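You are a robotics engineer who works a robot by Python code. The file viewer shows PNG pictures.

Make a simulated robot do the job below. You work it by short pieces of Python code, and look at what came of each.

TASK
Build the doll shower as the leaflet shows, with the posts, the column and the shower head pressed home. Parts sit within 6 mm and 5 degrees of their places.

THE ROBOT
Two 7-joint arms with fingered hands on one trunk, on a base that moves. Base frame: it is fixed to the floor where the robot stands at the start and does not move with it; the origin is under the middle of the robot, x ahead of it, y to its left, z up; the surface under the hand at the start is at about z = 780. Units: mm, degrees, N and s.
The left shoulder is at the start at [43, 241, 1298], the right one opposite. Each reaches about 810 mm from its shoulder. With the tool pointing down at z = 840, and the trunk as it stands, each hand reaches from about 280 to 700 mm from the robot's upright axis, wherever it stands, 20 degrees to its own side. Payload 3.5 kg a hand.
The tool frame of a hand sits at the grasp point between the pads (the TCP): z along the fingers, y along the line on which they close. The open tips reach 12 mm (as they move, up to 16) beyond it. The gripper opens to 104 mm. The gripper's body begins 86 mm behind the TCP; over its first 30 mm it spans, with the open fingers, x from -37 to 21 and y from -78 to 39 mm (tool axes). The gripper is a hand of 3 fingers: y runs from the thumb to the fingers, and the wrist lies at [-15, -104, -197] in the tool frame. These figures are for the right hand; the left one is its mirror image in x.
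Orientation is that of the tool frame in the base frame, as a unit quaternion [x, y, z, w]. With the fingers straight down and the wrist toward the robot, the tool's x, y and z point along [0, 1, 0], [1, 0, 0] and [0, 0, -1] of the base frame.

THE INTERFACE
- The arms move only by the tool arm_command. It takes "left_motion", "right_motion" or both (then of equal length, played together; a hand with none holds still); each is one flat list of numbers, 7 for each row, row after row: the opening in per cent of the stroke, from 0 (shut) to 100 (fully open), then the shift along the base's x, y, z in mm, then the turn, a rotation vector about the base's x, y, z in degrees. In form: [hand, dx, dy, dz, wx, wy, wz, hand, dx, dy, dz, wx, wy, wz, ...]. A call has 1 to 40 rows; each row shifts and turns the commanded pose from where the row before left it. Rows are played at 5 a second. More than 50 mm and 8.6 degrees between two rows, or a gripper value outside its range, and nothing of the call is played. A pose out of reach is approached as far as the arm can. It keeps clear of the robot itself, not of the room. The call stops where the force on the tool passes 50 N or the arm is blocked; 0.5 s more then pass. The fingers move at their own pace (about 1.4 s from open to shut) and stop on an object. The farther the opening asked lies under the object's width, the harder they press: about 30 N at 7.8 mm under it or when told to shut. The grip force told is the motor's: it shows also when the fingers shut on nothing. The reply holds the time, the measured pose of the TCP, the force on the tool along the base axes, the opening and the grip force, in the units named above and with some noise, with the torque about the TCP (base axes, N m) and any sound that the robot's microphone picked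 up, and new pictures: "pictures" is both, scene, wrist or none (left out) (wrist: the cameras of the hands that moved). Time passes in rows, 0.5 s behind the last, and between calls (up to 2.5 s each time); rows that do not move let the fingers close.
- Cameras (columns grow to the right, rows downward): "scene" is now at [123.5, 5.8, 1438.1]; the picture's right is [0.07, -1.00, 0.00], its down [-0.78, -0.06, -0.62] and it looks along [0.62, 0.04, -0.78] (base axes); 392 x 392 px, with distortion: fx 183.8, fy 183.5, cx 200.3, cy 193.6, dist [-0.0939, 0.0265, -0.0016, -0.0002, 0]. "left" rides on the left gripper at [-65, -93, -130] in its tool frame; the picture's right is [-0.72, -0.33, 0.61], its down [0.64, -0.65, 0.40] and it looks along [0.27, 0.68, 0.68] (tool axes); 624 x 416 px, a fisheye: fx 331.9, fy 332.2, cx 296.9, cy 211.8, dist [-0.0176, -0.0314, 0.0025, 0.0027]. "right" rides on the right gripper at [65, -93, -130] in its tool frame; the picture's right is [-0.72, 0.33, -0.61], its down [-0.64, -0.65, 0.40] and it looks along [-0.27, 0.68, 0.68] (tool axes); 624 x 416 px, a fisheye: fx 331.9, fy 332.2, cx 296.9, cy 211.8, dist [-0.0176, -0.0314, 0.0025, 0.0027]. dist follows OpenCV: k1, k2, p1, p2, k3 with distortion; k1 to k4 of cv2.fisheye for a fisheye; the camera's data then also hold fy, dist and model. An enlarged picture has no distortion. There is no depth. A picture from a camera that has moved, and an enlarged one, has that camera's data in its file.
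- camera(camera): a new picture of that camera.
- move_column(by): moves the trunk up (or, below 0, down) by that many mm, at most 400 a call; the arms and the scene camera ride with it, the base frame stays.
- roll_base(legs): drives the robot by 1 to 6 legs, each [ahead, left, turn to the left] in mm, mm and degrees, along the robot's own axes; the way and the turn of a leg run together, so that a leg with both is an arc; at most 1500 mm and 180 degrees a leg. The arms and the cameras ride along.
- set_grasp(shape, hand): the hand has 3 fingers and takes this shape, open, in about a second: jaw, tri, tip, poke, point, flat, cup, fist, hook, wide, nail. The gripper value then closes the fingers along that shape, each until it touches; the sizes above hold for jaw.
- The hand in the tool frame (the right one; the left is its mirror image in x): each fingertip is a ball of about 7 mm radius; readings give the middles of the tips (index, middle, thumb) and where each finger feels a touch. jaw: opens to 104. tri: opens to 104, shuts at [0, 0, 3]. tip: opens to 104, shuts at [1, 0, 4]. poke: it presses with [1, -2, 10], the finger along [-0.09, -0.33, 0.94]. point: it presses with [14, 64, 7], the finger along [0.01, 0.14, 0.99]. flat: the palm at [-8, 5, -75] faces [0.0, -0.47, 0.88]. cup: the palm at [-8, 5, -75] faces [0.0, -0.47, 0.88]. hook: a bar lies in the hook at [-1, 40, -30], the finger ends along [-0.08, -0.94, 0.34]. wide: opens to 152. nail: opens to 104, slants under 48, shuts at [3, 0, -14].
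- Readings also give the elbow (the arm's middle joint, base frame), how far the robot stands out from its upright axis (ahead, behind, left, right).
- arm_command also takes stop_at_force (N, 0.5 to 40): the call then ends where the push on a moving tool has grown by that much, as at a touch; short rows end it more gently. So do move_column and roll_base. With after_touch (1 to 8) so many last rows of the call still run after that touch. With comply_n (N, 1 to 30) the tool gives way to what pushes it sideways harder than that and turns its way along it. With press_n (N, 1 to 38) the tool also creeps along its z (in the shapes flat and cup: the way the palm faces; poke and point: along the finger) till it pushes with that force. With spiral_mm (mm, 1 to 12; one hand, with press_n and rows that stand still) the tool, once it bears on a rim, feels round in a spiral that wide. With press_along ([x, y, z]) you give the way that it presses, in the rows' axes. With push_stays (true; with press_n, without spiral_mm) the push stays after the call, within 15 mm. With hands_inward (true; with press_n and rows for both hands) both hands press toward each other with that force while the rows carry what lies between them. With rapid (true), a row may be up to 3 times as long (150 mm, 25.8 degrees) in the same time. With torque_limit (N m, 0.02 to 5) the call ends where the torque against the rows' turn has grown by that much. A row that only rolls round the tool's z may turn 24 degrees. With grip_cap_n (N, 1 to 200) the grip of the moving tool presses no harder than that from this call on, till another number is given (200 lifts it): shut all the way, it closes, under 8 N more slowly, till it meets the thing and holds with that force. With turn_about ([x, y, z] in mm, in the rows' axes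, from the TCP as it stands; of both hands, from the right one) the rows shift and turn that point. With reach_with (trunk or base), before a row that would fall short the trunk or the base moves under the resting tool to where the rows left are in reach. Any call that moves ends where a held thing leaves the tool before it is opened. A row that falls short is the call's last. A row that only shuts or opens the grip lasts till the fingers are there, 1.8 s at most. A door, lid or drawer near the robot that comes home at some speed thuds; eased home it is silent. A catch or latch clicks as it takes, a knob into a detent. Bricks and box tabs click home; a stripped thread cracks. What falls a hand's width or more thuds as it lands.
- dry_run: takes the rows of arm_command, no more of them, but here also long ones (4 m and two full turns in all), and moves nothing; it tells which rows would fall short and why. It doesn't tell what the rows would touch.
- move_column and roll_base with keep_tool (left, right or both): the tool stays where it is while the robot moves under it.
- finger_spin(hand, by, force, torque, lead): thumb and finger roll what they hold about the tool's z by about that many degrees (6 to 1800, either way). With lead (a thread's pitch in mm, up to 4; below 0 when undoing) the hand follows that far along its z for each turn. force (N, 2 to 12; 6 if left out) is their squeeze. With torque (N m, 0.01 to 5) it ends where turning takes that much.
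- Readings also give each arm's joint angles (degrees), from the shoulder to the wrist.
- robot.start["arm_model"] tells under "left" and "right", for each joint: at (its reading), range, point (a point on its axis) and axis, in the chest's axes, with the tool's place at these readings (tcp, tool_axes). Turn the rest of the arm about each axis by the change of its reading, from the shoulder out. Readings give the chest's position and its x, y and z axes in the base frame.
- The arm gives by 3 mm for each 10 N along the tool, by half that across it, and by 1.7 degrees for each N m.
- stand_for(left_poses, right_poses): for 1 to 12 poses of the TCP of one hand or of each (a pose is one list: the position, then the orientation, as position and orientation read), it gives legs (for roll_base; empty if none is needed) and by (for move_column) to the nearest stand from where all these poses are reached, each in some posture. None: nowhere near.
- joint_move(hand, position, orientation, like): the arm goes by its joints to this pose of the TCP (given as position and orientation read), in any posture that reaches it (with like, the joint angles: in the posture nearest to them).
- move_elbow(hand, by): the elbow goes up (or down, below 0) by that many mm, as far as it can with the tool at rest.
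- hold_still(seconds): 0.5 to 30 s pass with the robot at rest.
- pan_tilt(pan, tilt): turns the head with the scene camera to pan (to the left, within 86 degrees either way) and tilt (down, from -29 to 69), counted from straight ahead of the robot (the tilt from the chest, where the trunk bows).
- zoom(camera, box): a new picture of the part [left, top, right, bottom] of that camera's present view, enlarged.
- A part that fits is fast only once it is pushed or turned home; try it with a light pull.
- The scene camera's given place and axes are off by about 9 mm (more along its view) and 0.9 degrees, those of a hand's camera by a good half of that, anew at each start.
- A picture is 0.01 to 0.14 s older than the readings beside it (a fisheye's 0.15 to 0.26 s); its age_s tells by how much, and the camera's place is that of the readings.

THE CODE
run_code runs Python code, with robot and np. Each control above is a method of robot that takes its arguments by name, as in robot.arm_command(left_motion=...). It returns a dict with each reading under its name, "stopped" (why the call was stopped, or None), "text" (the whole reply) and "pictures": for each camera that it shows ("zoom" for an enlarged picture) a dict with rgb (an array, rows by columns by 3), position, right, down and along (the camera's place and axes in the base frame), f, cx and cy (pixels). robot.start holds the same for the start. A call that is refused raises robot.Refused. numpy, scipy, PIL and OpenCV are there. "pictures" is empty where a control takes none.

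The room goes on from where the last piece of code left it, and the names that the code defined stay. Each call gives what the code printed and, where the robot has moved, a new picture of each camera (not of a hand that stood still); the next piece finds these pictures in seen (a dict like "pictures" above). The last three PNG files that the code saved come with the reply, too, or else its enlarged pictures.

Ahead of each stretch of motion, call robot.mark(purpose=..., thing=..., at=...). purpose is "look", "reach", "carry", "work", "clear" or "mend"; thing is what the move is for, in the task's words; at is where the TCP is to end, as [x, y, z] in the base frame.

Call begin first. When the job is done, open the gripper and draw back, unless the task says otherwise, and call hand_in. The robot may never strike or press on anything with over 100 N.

Request:
begin()

```text
The code runs in /workdir/runs/start0.
clock: 0.0
left_position: [452.6, 139.8, 1066.5]
left_orientation: [0.707, 0.707, 0.0, -0.001]
left_wrist_force: [0.5, -0.1, 0.1]
left_moment: [0.02, -0.01, 0.01]
left_grip_width: 103.7
left_finger_force: 0.1
left_shape: jaw
left_fingertips: [[-6.5, 57.7, 2.5], [11.6, 59.3, 4.1], [0.0, -59.4, 1.5]]
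left_joint angles: [31.3, 4.4, -21.2, 125.5, 0.8, -115.1, 21.9]
left_elbow: [205.2, 255.6, 1045.5]
right_position: [490.4, -223.5, 1115.3]
right_orientation: [0.707, 0.707, 0.0, 0.001]
right_wrist_force: [-0.1, 0.9, -0.1]
right_moment: [0.02, 0.01, 0.02]
right_grip_width: 103.9
right_finger_force: 0.1
right_shape: jaw
right_fingertips: [[5.7, 58.3, 2.4], [-10.8, 58.7, 3.8], [-0.5, -59.2, 2.4]]
right_joint angles: [44.9, 26.8, -20.2, 119.6, 28.7, -111.3, 31.7]
right_elbow: [246.7, -366.6, 1108.6]
trunk travel left (down, up): [-393.0, 361.0]
robot x, y, heading: [1.9, 1.2, -0.1]
stands out: [566.0, 240.0, 316.0, 437.0]
chest position: [23.4, 0.5, 1299.0]
chest axes: [[0.9979, 0.0, -0.0652], [0.0, 1.0, 0.0], [0.0652, 0.0, 0.9979]]
head pan, tilt: [4.0, 51.6]
at 0 s; pictures: scene, right, left
```

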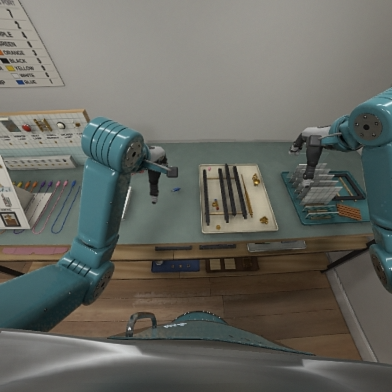

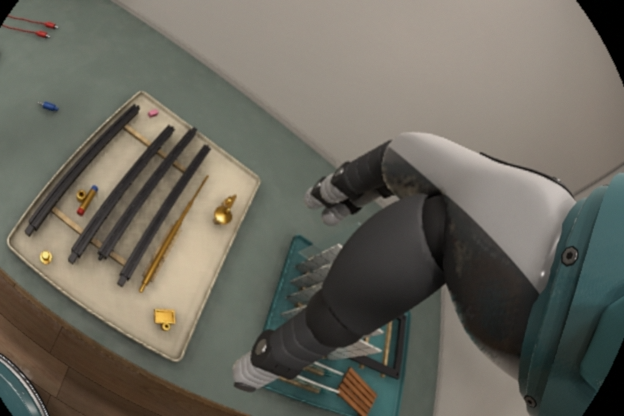

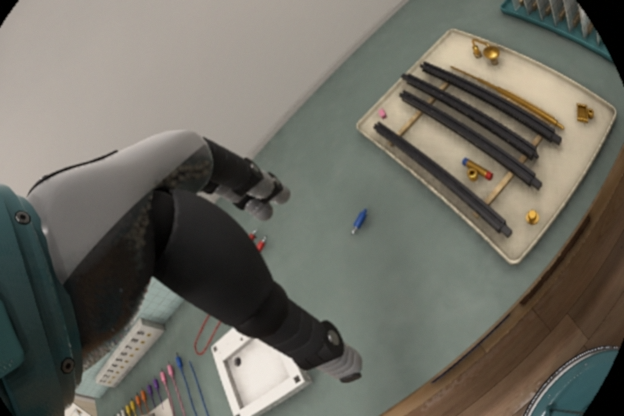

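```python
import json
s=robot.start
print({k:(v if k not in('pictures','text') else None) for k,v in s.items()})
for k,p in s['pictures'].items():
    print(k,{a:b for a,b in p.items() if a!='rgb'})
r=robot.zoom(camera='scene',box=[0,150,100,250])
r=robot.zoom(camera='scene',box=[185,150,285,250])
r=robot.zoom(camera='scene',box=[275,140,375,240])
```

```text
{'stopped': None, 'text': None, 'clock': 0.0, 'left_position': [452.6, 139.8, 1066.5], 'left_orientation': [0.707, 0.707, 0.0, -0.001], 'left_wrist_force': [0.5, -0.1, 0.1], 'left_moment': [0.02, -0.01, 0.01], 'left_grip_width': 103.7, 'left_finger_force': 0.1, 'left_shape': 'jaw', 'left_fingertips': [[-6.5, 57.7, 2.5], [11.6, 59.3, 4.1], [0.0, -59.4, 1.5]], 'left_joint angles': [31.3, 4.4, -21.2, 125.5, 0.8, -115.1, 21.9], 'left_elbow': [205.2, 255.6, 1045.5], 'right_position': [490.4, -223.5, 1115.3], 'right_orientation': [0.707, 0.707, 0.0, 0.001], 'right_wrist_force': [-0.1, 0.9, -0.1], 'right_moment': [0.02, 0.01, 0.02], 'right_grip_width': 103.9, 'right_finger_force': 0.1, 'right_shape': 'jaw', 'right_fingertips': [[5.7, 58.3, 2.4], [-10.8, 58.7, 3.8], [-0.5, -59.2, 2.4]], 'right_joint angles': [44.9, 26.8, -20.2, 119.6, 28.7, -111.3, 31.7], 'right_elbow': [246.7, -366.6, 1108.6], 'trunk travel left (down, up)': [-393.0, 361.0], 'robot x, y, heading': [1.9, 1.2, -0.1], 'stands out': [566.0, 240.0, 316.0, 437.0], 'chest position': [23.4, 0.5, 1299.0], 'chest axes': [[0.9979, 0.0, -0.0652], [0.0, 1.0, 0.0], [0.0652, 0.0, 0.9979]], 'head pan, tilt': [4.0, 51.6], 'pictures': None, 'arm_model': {'left': {'at': [31.29, 4.44, -21.17, 125.52, 0.75, -115.12, 21.92], 'range': [[-66.0, 170.0], [-23.0, 147.0], [-147.0, 147.0], [2.0, 144.0], [-164.0, 164.0], [-115.0, 115.0], [-172.0, 172.0]], 'point': [[20.0, 173.5, 0.0],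 [20.0, 240.5, 0.0], [66.9, 247.5, -77.1], [199.5, 253.5, -243.7], [257.2, 219.2, -178.5], [325.3, 155.2, -13.8], [361.2, 155.2, -55.5]], 'axis': [[0.0, -1.0, 0.0], [0.8545, 0.0, 0.5194], [-0.5178, -0.0775, 0.852], [-0.2711, -0.9297, -0.2493], [-0.3596, 0.3381, -0.8697], [-0.2828, -0.9277, -0.2437], [-0.6525, -0.0002, 0.7578]], 'slides': [False, False, False, False, False, False, False], 'tcp': [442.3, 140.2, -203.9], 'tool_axes': [[-0.0002, 1.0, 0.0001], [0.9979, 0.0002, 0.0651], [0.0651, 0.0001, -0.9979]]}, 'right': {'at': [44.92, 26.77, -20.22, 119.55, 28.66, -111.32, 31.74], 'range': [[-66.0, 170.0], [-23.0, 147.0], [-147.0, 147.0], [2.0, 144.0], [-164.0, 164.0], [-115.0, 115.0], [-172.0, 172.0]], 'point': [[20.0, -173.5, 0.0], [20.0, -240.5, 0.0], [77.0, -281.3, -57.2], [232.4, -367.5, -174.8], [291.4, -330.7, -112.2], [360.1, -237.8, 37.8], [396.0, -237.8, -3.9]], 'axis': [[0.0, -1.0, 0.0], [-0.7081, 0.0, -0.7061], [0.6304, -0.4504, -0.6322], [-0.0536, -0.8378, 0.5434], [0.3627, 0.4906, 0.7923], [0.3991, -0.85, 0.3437], [0.6526, 0.0001, -0.7577]], 'slides': [False, False, False, False, False, False, False], 'tcp': [477.2, -222.7, -152.2], 'tool_axes': [[-0.0006, 1.0, -0.0004], [0.9979, 0.0006, 0.0652], [0.0652, -0.0004, -0.9979]]}}}
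scene {'position': array([ 123.5,    5.8, 1438.1]), 'right': array([ 0.0704, -0.9975,  0.    ]), 'down': array([-0.7814, -0.0552, -0.6215]), 'along': array([ 0.62  ,  0.0438, -0.7834]), 'f': 183.8, 'cx': 200.3, 'cy': 193.6, 'fy': 183.5, 'dist': array([-0.0939,  0.0265, -0.0016, -0.0002,  0.    ]), 'model': 'radial', 'age_s': 0.028}
right {'position': array([ 396.9, -156.8, 1244.7]), 'right': array([ 0.327 , -0.7177,  0.6148]), 'down': array([-0.6526, -0.642 , -0.4025]), 'along': array([ 0.6836, -0.2696, -0.6782]), 'f': 331.9, 'cx': 296.9, 'cy': 211.8, 'fy': 332.2, 'dist': array([-0.0176, -0.0314,  0.0025,  0.0027]), 'model': 'fisheye', 'age_s': 0.229}
left {'position': array([ 358. ,   74.9, 1195.2]), 'right': array([-0.3265, -0.7191, -0.6134]), 'down': array([-0.6527,  0.641 , -0.404 ]), 'along': array([ 0.6837,  0.2684, -0.6786]), 'f': 331.9, 'cx': 296.9, 'cy': 211.8, 'fy': 332.2, 'dist': array([-0.0176, -0.0314,  0.0025,  0.0027]), 'model': 'fisheye', 'age_s': 0.22}
at 0 s; pictures: 002_zoom.png, 003_zoom.png, 004_zoom.png
```

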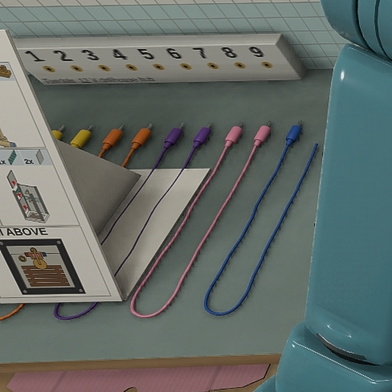

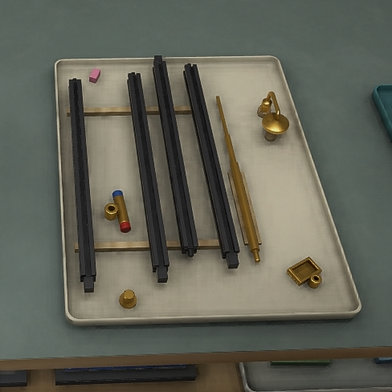

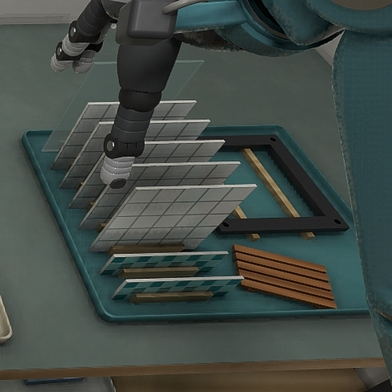

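```python
robot.mark(purpose='look',thing='leaflet',at=[452.6,139.8,1066.5])
r=robot.pan_tilt(pan=50,tilt=40)
print(r['text'])
```

```text
clock: 1.5
left_position: [452.5, 139.8, 1066.5]
left_orientation: [0.707, 0.707, 0.0, -0.001]
left_wrist_force: [0.6, 0.1, 0.4]
left_moment: [0.01, 0.03, 0.03]
left_grip_width: 103.7
left_finger_force: 0.1
left_shape: jaw
left_fingertips: [[-6.5, 57.7, 2.5], [11.6, 59.3, 4.1], [0.0, -59.4, 1.5]]
left_joint angles: [31.3, 4.4, -21.2, 125.5, 0.8, -115.1, 21.9]
left_elbow: [205.2, 255.6, 1045.5]
right_position: [490.4, -223.5, 1115.3]
right_orientation: [0.707, 0.707, 0.0, 0.001]
right_wrist_force: [0.1, -0.4, 0.4]
right_moment: [0.0, 0.02, 0.03]
right_grip_width: 103.9
right_finger_force: 0.0
right_shape: jaw
right_fingertips: [[5.7, 58.3, 2.4], [-10.8, 58.7, 3.8], [-0.5, -59.2, 2.4]]
right_joint angles: [44.9, 26.8, -20.2, 119.6, 28.7, -111.3, 31.7]
right_elbow: [246.7, -366.6, 1108.6]
trunk travel left (down, up): [-393.0, 361.0]
robot x, y, heading: [1.9, 1.2, -0.1]
stands out: [566.0, 240.0, 316.0, 437.0]
chest position: [23.4, 0.5, 1299.0]
chest axes: [[0.9979, 0.0, -0.0652], [0.0, 1.0, 0.0], [0.0652, 0.0, 0.9979]]
head pan, tilt: [49.9, 40.0]
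at 2 s; pictures: scene
```

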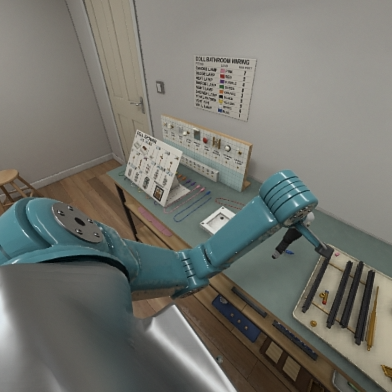

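```python
from PIL import Image
import cv2
def save(p,name,scale=1):
    im=Image.fromarray(p['rgb'] if isinstance(p,dict) else p)
    if scale!=1: im=im.resize((int(im.width*scale),int(im.height*scale)),Image.LANCZOS)
    im.save(name)
r=robot.zoom(camera='scene',box=[115,125,195,205])
save(r['pictures']['zoom'],'a.png',2.5)
r=robot.zoom(camera='scene',box=[185,190,250,255])
save(r['pictures']['zoom'],'b.png',2)
print({a:b for a,b in r['pictures']['zoom'].items() if a!='rgb'})
```

```text
{'position': array([ 101.3,   72.4, 1456.1]), 'right': array([ 0.7646, -0.6445,  0.    ]), 'down': array([-0.4146, -0.4919, -0.7656]), 'along': array([ 0.4934,  0.5854, -0.6434]), 'f': 1086.1, 'cx': 92.2, 'cy': 21.1, 'age_s': 0.021}
at 2 s; pictures: a.png, b.png
```

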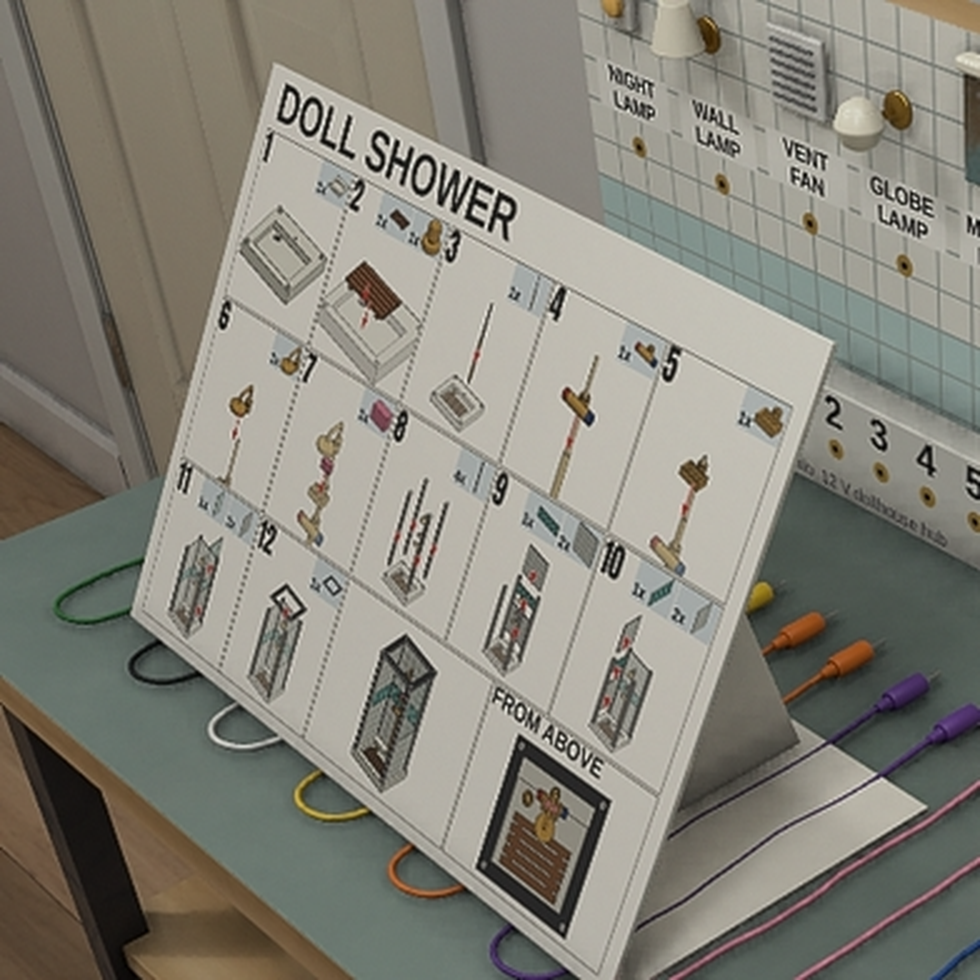

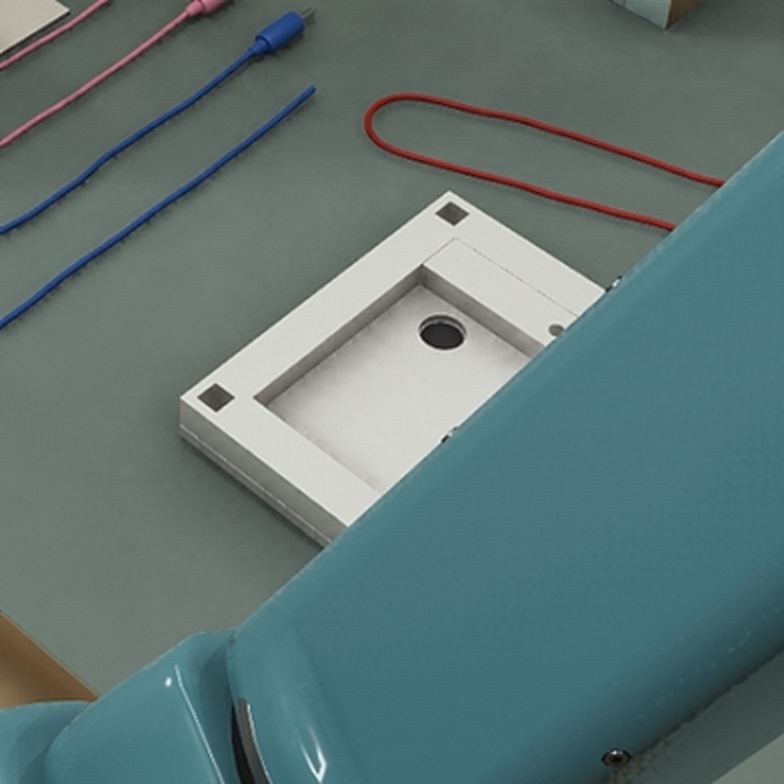

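```python
for i,b in enumerate([[128,132,163,167],[150,143,185,178],[122,160,157,195]]):
    r=robot.zoom(camera='scene',box=b)
    save(r['pictures']['zoom'],f'z{i}.png',2.5)
```

```text
at 2 s; pictures: z0.png, z1.png, z2.png
```

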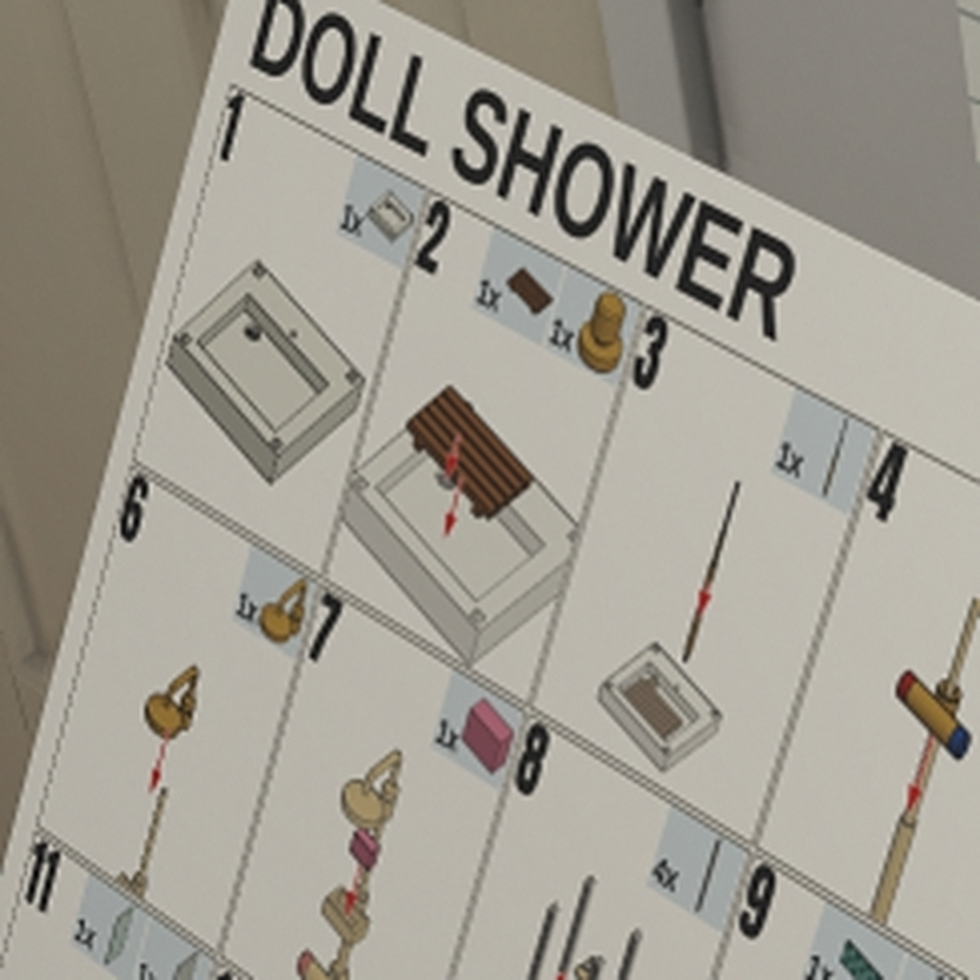

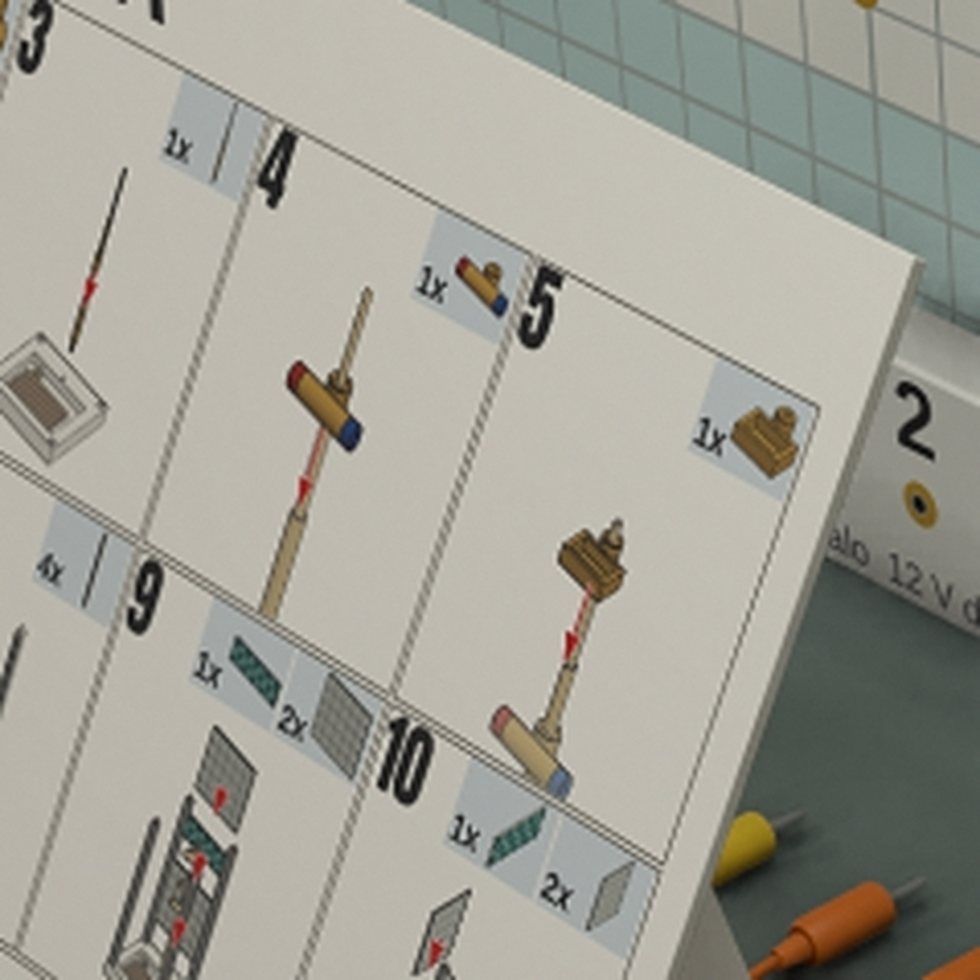

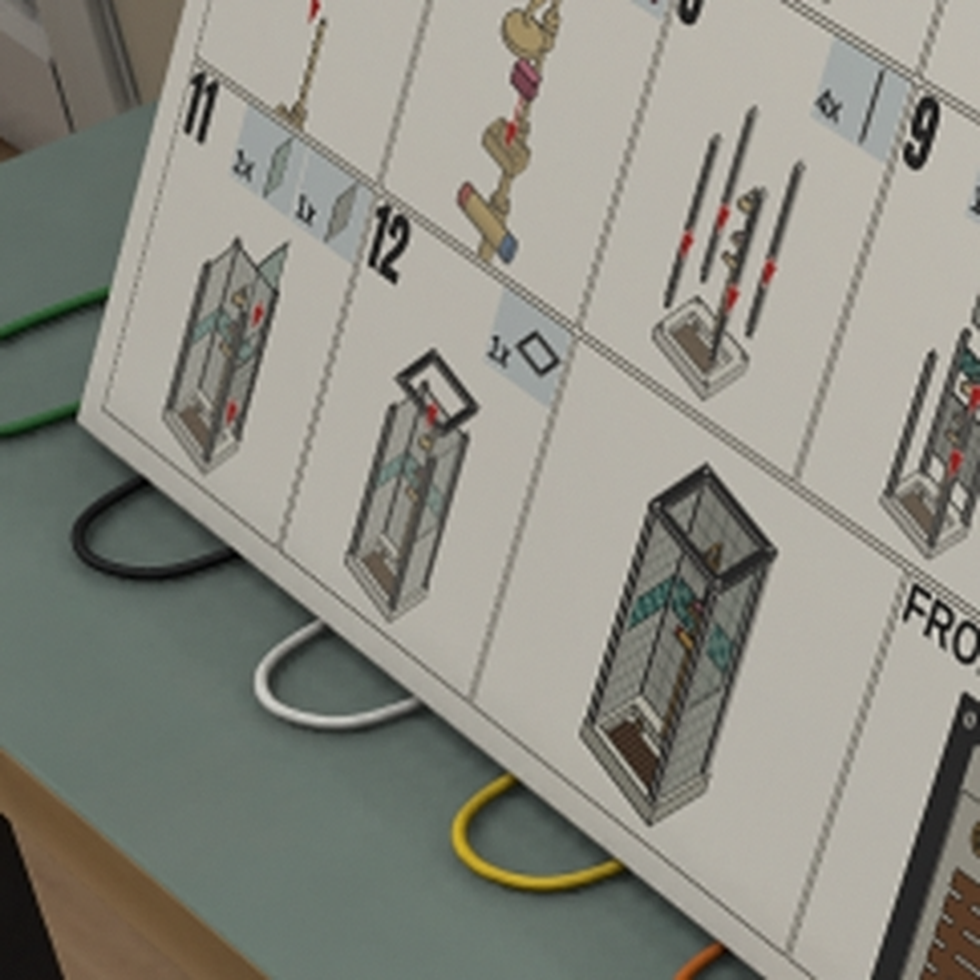

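```python
for i,b in enumerate([[148,160,178,190],[150,180,175,205],[138,172,160,194]]):
    r=robot.zoom(camera='scene',box=b)
    save(r['pictures']['zoom'],f'z{i}.png',2.5)
```

```text
at 2 s; pictures: z0.png, z1.png, z2.png
```

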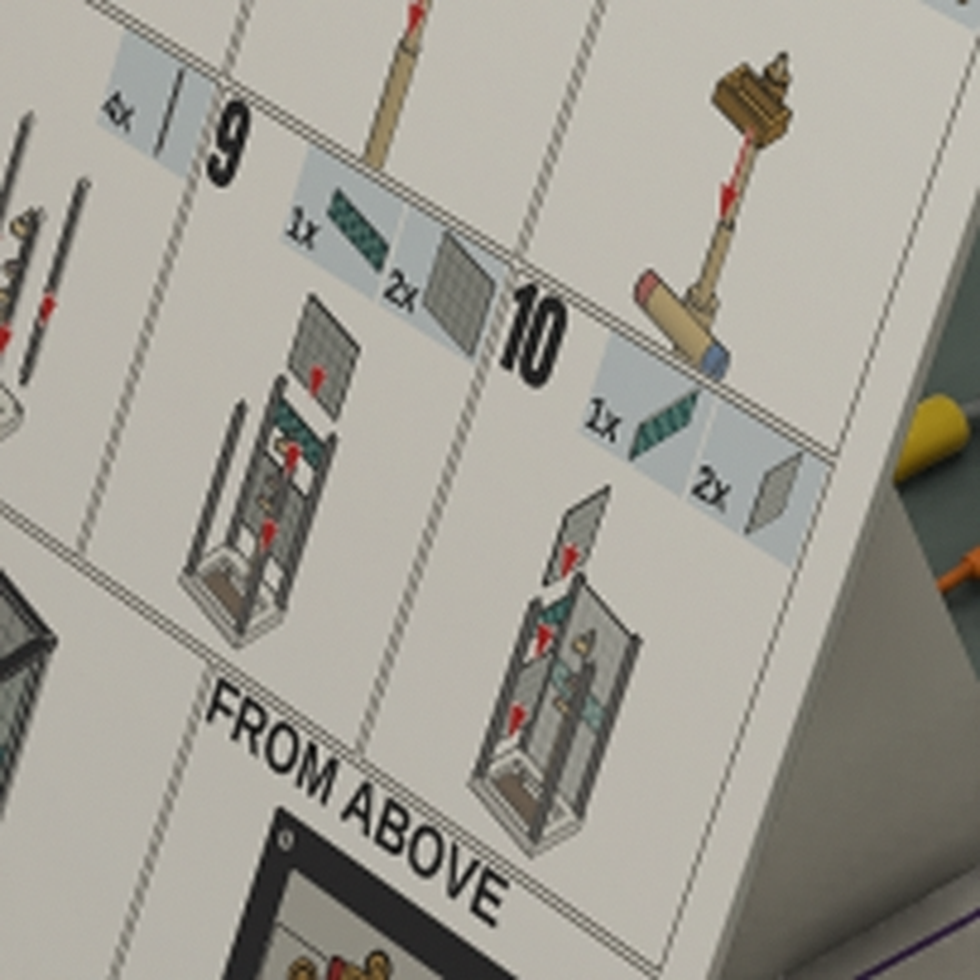

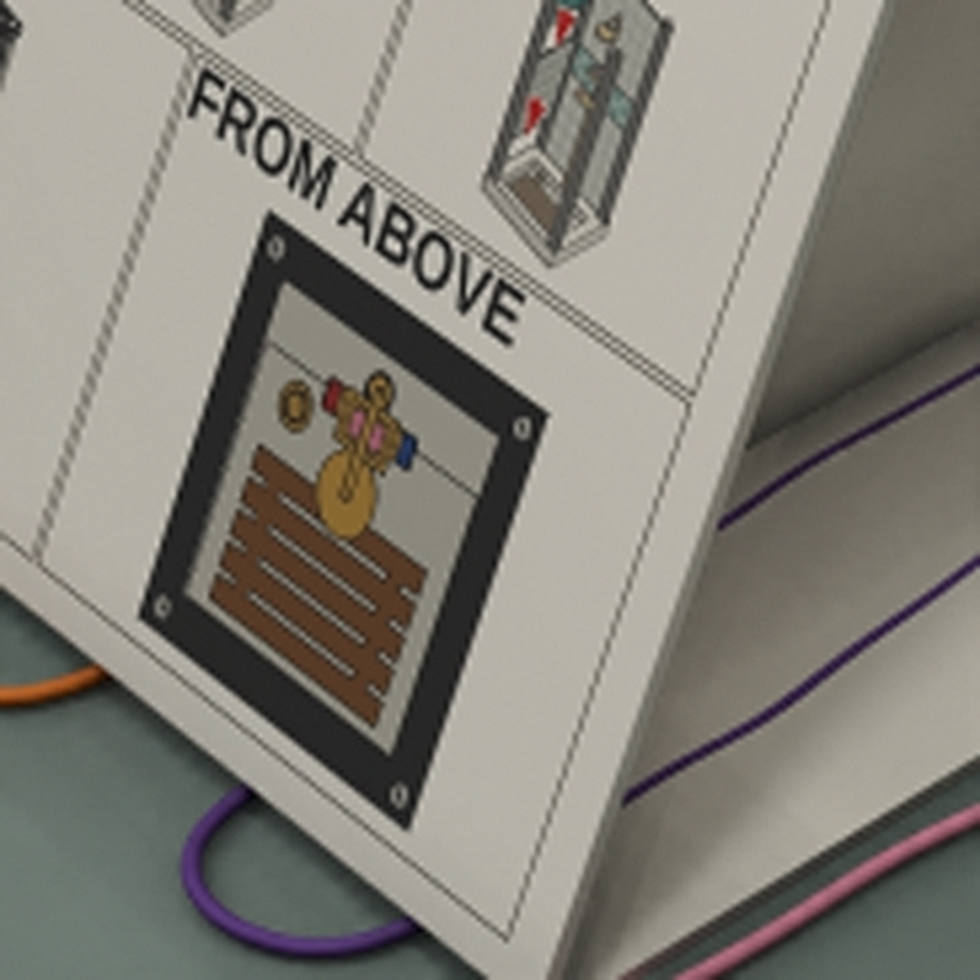

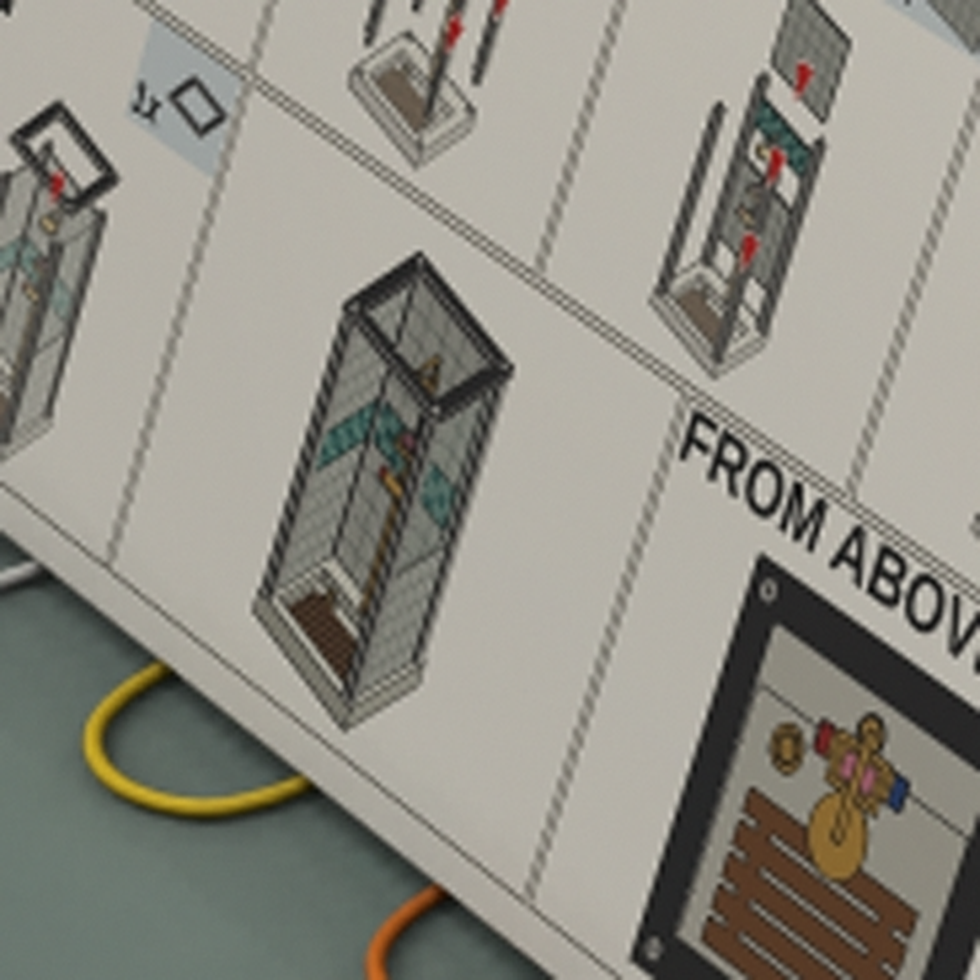

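```python
from scipy.spatial.transform import Rotation as Rot
np.set_printoptions(precision=2,suppress=True,linewidth=160)
def ray(p,u,v):
    m=p.get('model'); fy=p.get('fy',p['f'])
    K=np.array([[p['f'],0,p['cx']],[0,fy,p['cy']],[0,0,1.]])
    pt=np.array([[[u,v]]],float)
    if m=='fisheye': x,y=cv2.fisheye.undistortPoints(pt,K,np.array(p['dist'],float))[0,0]
    elif m=='radial': x,y=cv2.undistortPoints(pt,K,np.array(p['dist'],float))[0,0]
    else: x,y=(u-p['cx'])/p['f'],(v-p['cy'])/fy
    d=x*np.array(p['right'])+y*np.array(p['down'])+np.array(p['along'])
    return np.array(p['position'],float),d/np.linalg.norm(d)
def onz(p,u,v,z):
    o,d=ray(p,u,v); return o+d*(z-o[2])/d[2]
def proj(p,X):
    X=np.atleast_2d(np.array(X,float))-p['position']
    c=np.stack([X@p['right'],X@p['down'],X@p['along']],1)
    m=p.get('model'); fy=p.get('fy',p['f'])
    x,y=c[:,0]/c[:,2],c[:,1]/c[:,2]
    if m=='fisheye':
        r=np.hypot(c[:,0],c[:,1]); th=np.arctan2(r,c[:,2]); k=p['dist']
        td=th*(1+k[0]*th**2+k[1]*th**4+k[2]*th**6+k[3]*th**8)
        x,y=c[:,0]/np.maximum(r,1e-9)*td,c[:,1]/np.maximum(r,1e-9)*td
    elif m=='radial':
        k1,k2,p1,p2,k3=p['dist']; r2=x*x+y*y; a=1+k1*r2+k2*r2**2+k3*r2**3
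        x,y=x*a+2*p1*x*y+p2*(r2+2*x*x),y*a+p1*(r2+2*y*y)+2*p2*x*y
    return np.stack([x*p['f']+p['cx'],y*fy+p['cy']],1)
def tri(obs):
    A=np.zeros((3,3));b=np.zeros(3);rs=[]
    for p,u,v in obs:
        o,d=ray(p,u,v);M=np.eye(3)-np.outer(d,d);A+=M;b+=M@o;rs.append((o,d))
    X=np.linalg.solve(A,b)
    return X,[float(np.linalg.norm(np.cross(X-o,d))) for o,d in rs]
def zoom(cam,box,n=1):
    ps=[robot.zoom(camera=cam,box=[float(x) for x in box])['pictures']['zoom'] for i in range(n)]
    p=dict(ps[0]); p['rgb']=np.mean([q['rgb'].astype(float) for q in ps],0).round().astype(np.uint8)
    return p
pl=zoom('scene',[115,125,195,205])
save(pl,'a.png',2.5)
# leaflet corners in pl (from the 2.5x picture)
cor=np.array([[274,64],[835,342],[610,990],[132,610]])/2.5
dirs=[ray(pl,*c) for c in cor]
pts=np.array([o+d*1000 for o,d in dirs])
W,H=1800,1300
acc=np.zeros((H,W,3));wt=np.zeros((H,W,1))
for cx in range(130,190,14):
  for cy in range(138,206,14):
    p=zoom('scene',[cx-14,cy-14,cx+14,cy+14])
    q=proj(p,pts).astype(np.float32)
    Hm=cv2.getPerspectiveTransform(q,np.float32([[0,0],[W,0],[W,H],[0,H]]))
    im=cv2.warpPerspective(p['rgb'].astype(np.float32),Hm,(W,H),flags=cv2.INTER_CUBIC)
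    m=np.zeros(p['rgb'].shape[:2],np.float32);m[6:-6,6:-6]=1
    m=cv2.warpPerspective(m,Hm,(W,H))[...,None]
    acc+=im*m;wt+=m
leaf=np.clip(acc/np.maximum(wt,1e-6)*1.25,0,255).astype(np.uint8)
save(leaf,'leaf.png')
save(leaf[850:1300,0:1400],'leaf2.png',1.3)
```

```text
at 2 s; pictures: a.png, leaf.png, leaf2.png
```

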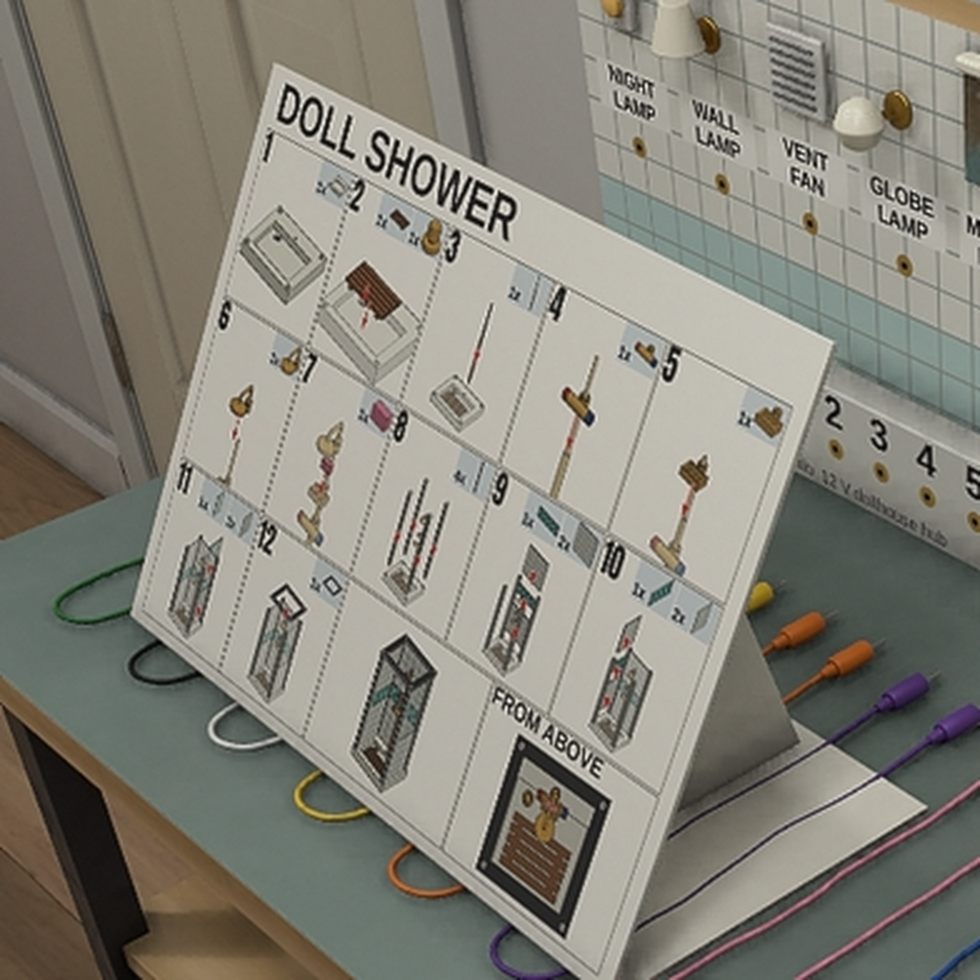

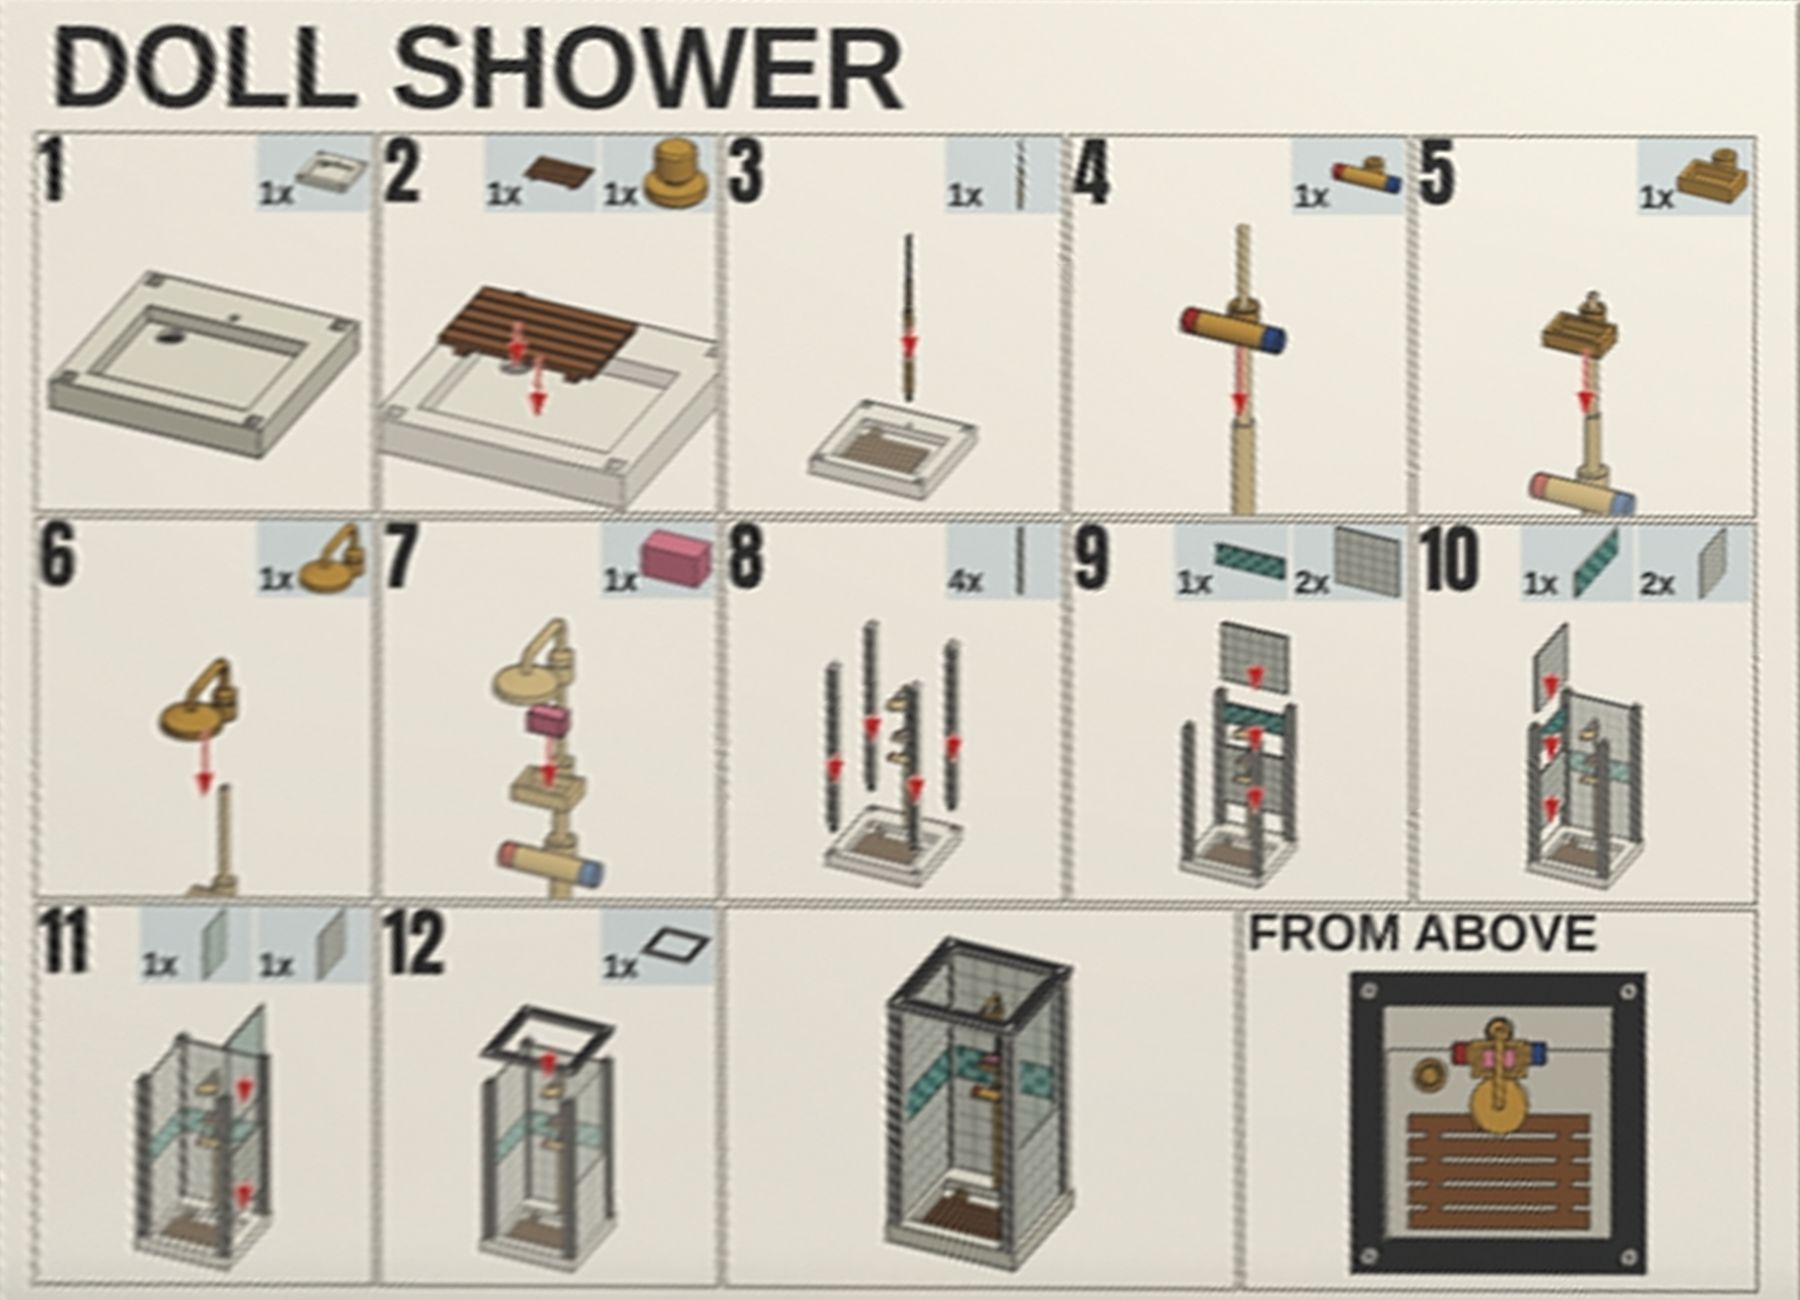

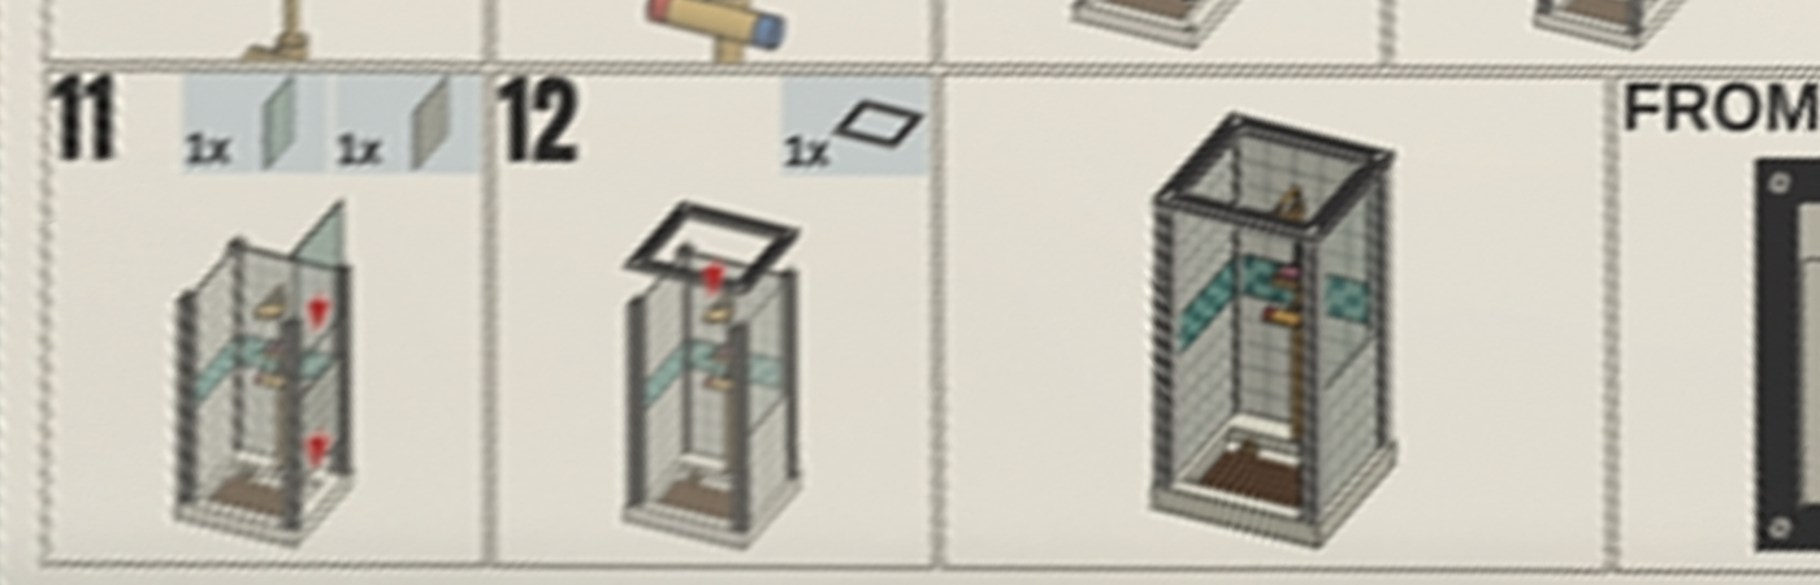

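```python
pb0=zoom('scene',[190,195,245,250],2)
pL_base=zoom('left',[190,310,330,416],2); save(pL_base,'a.png',1.6)
pR_tray=zoom('right',[0,80,290,370],2); save(pR_tray,'b.png',1.8)
pL_tray=zoom('left',[350,10,624,280],2); save(pL_tray,'c.png',1.8)
for p in (pL_base,pR_tray,pL_tray): print(p['rgb'].shape,p['f'],p['cx'],p['cy'],p['along'])
```

```text
(624, 624, 3) 1219.8 481.6 -334.8 [ 0.68  0.27 -0.68]
(624, 624, 3) 392.0 632.1 275.0 [ 0.68 -0.27 -0.68]
(624, 624, 3) 248.6 90.7 533.0 [ 0.68  0.27 -0.68]
at 2 s; pictures: a.png, b.png, c.png
```

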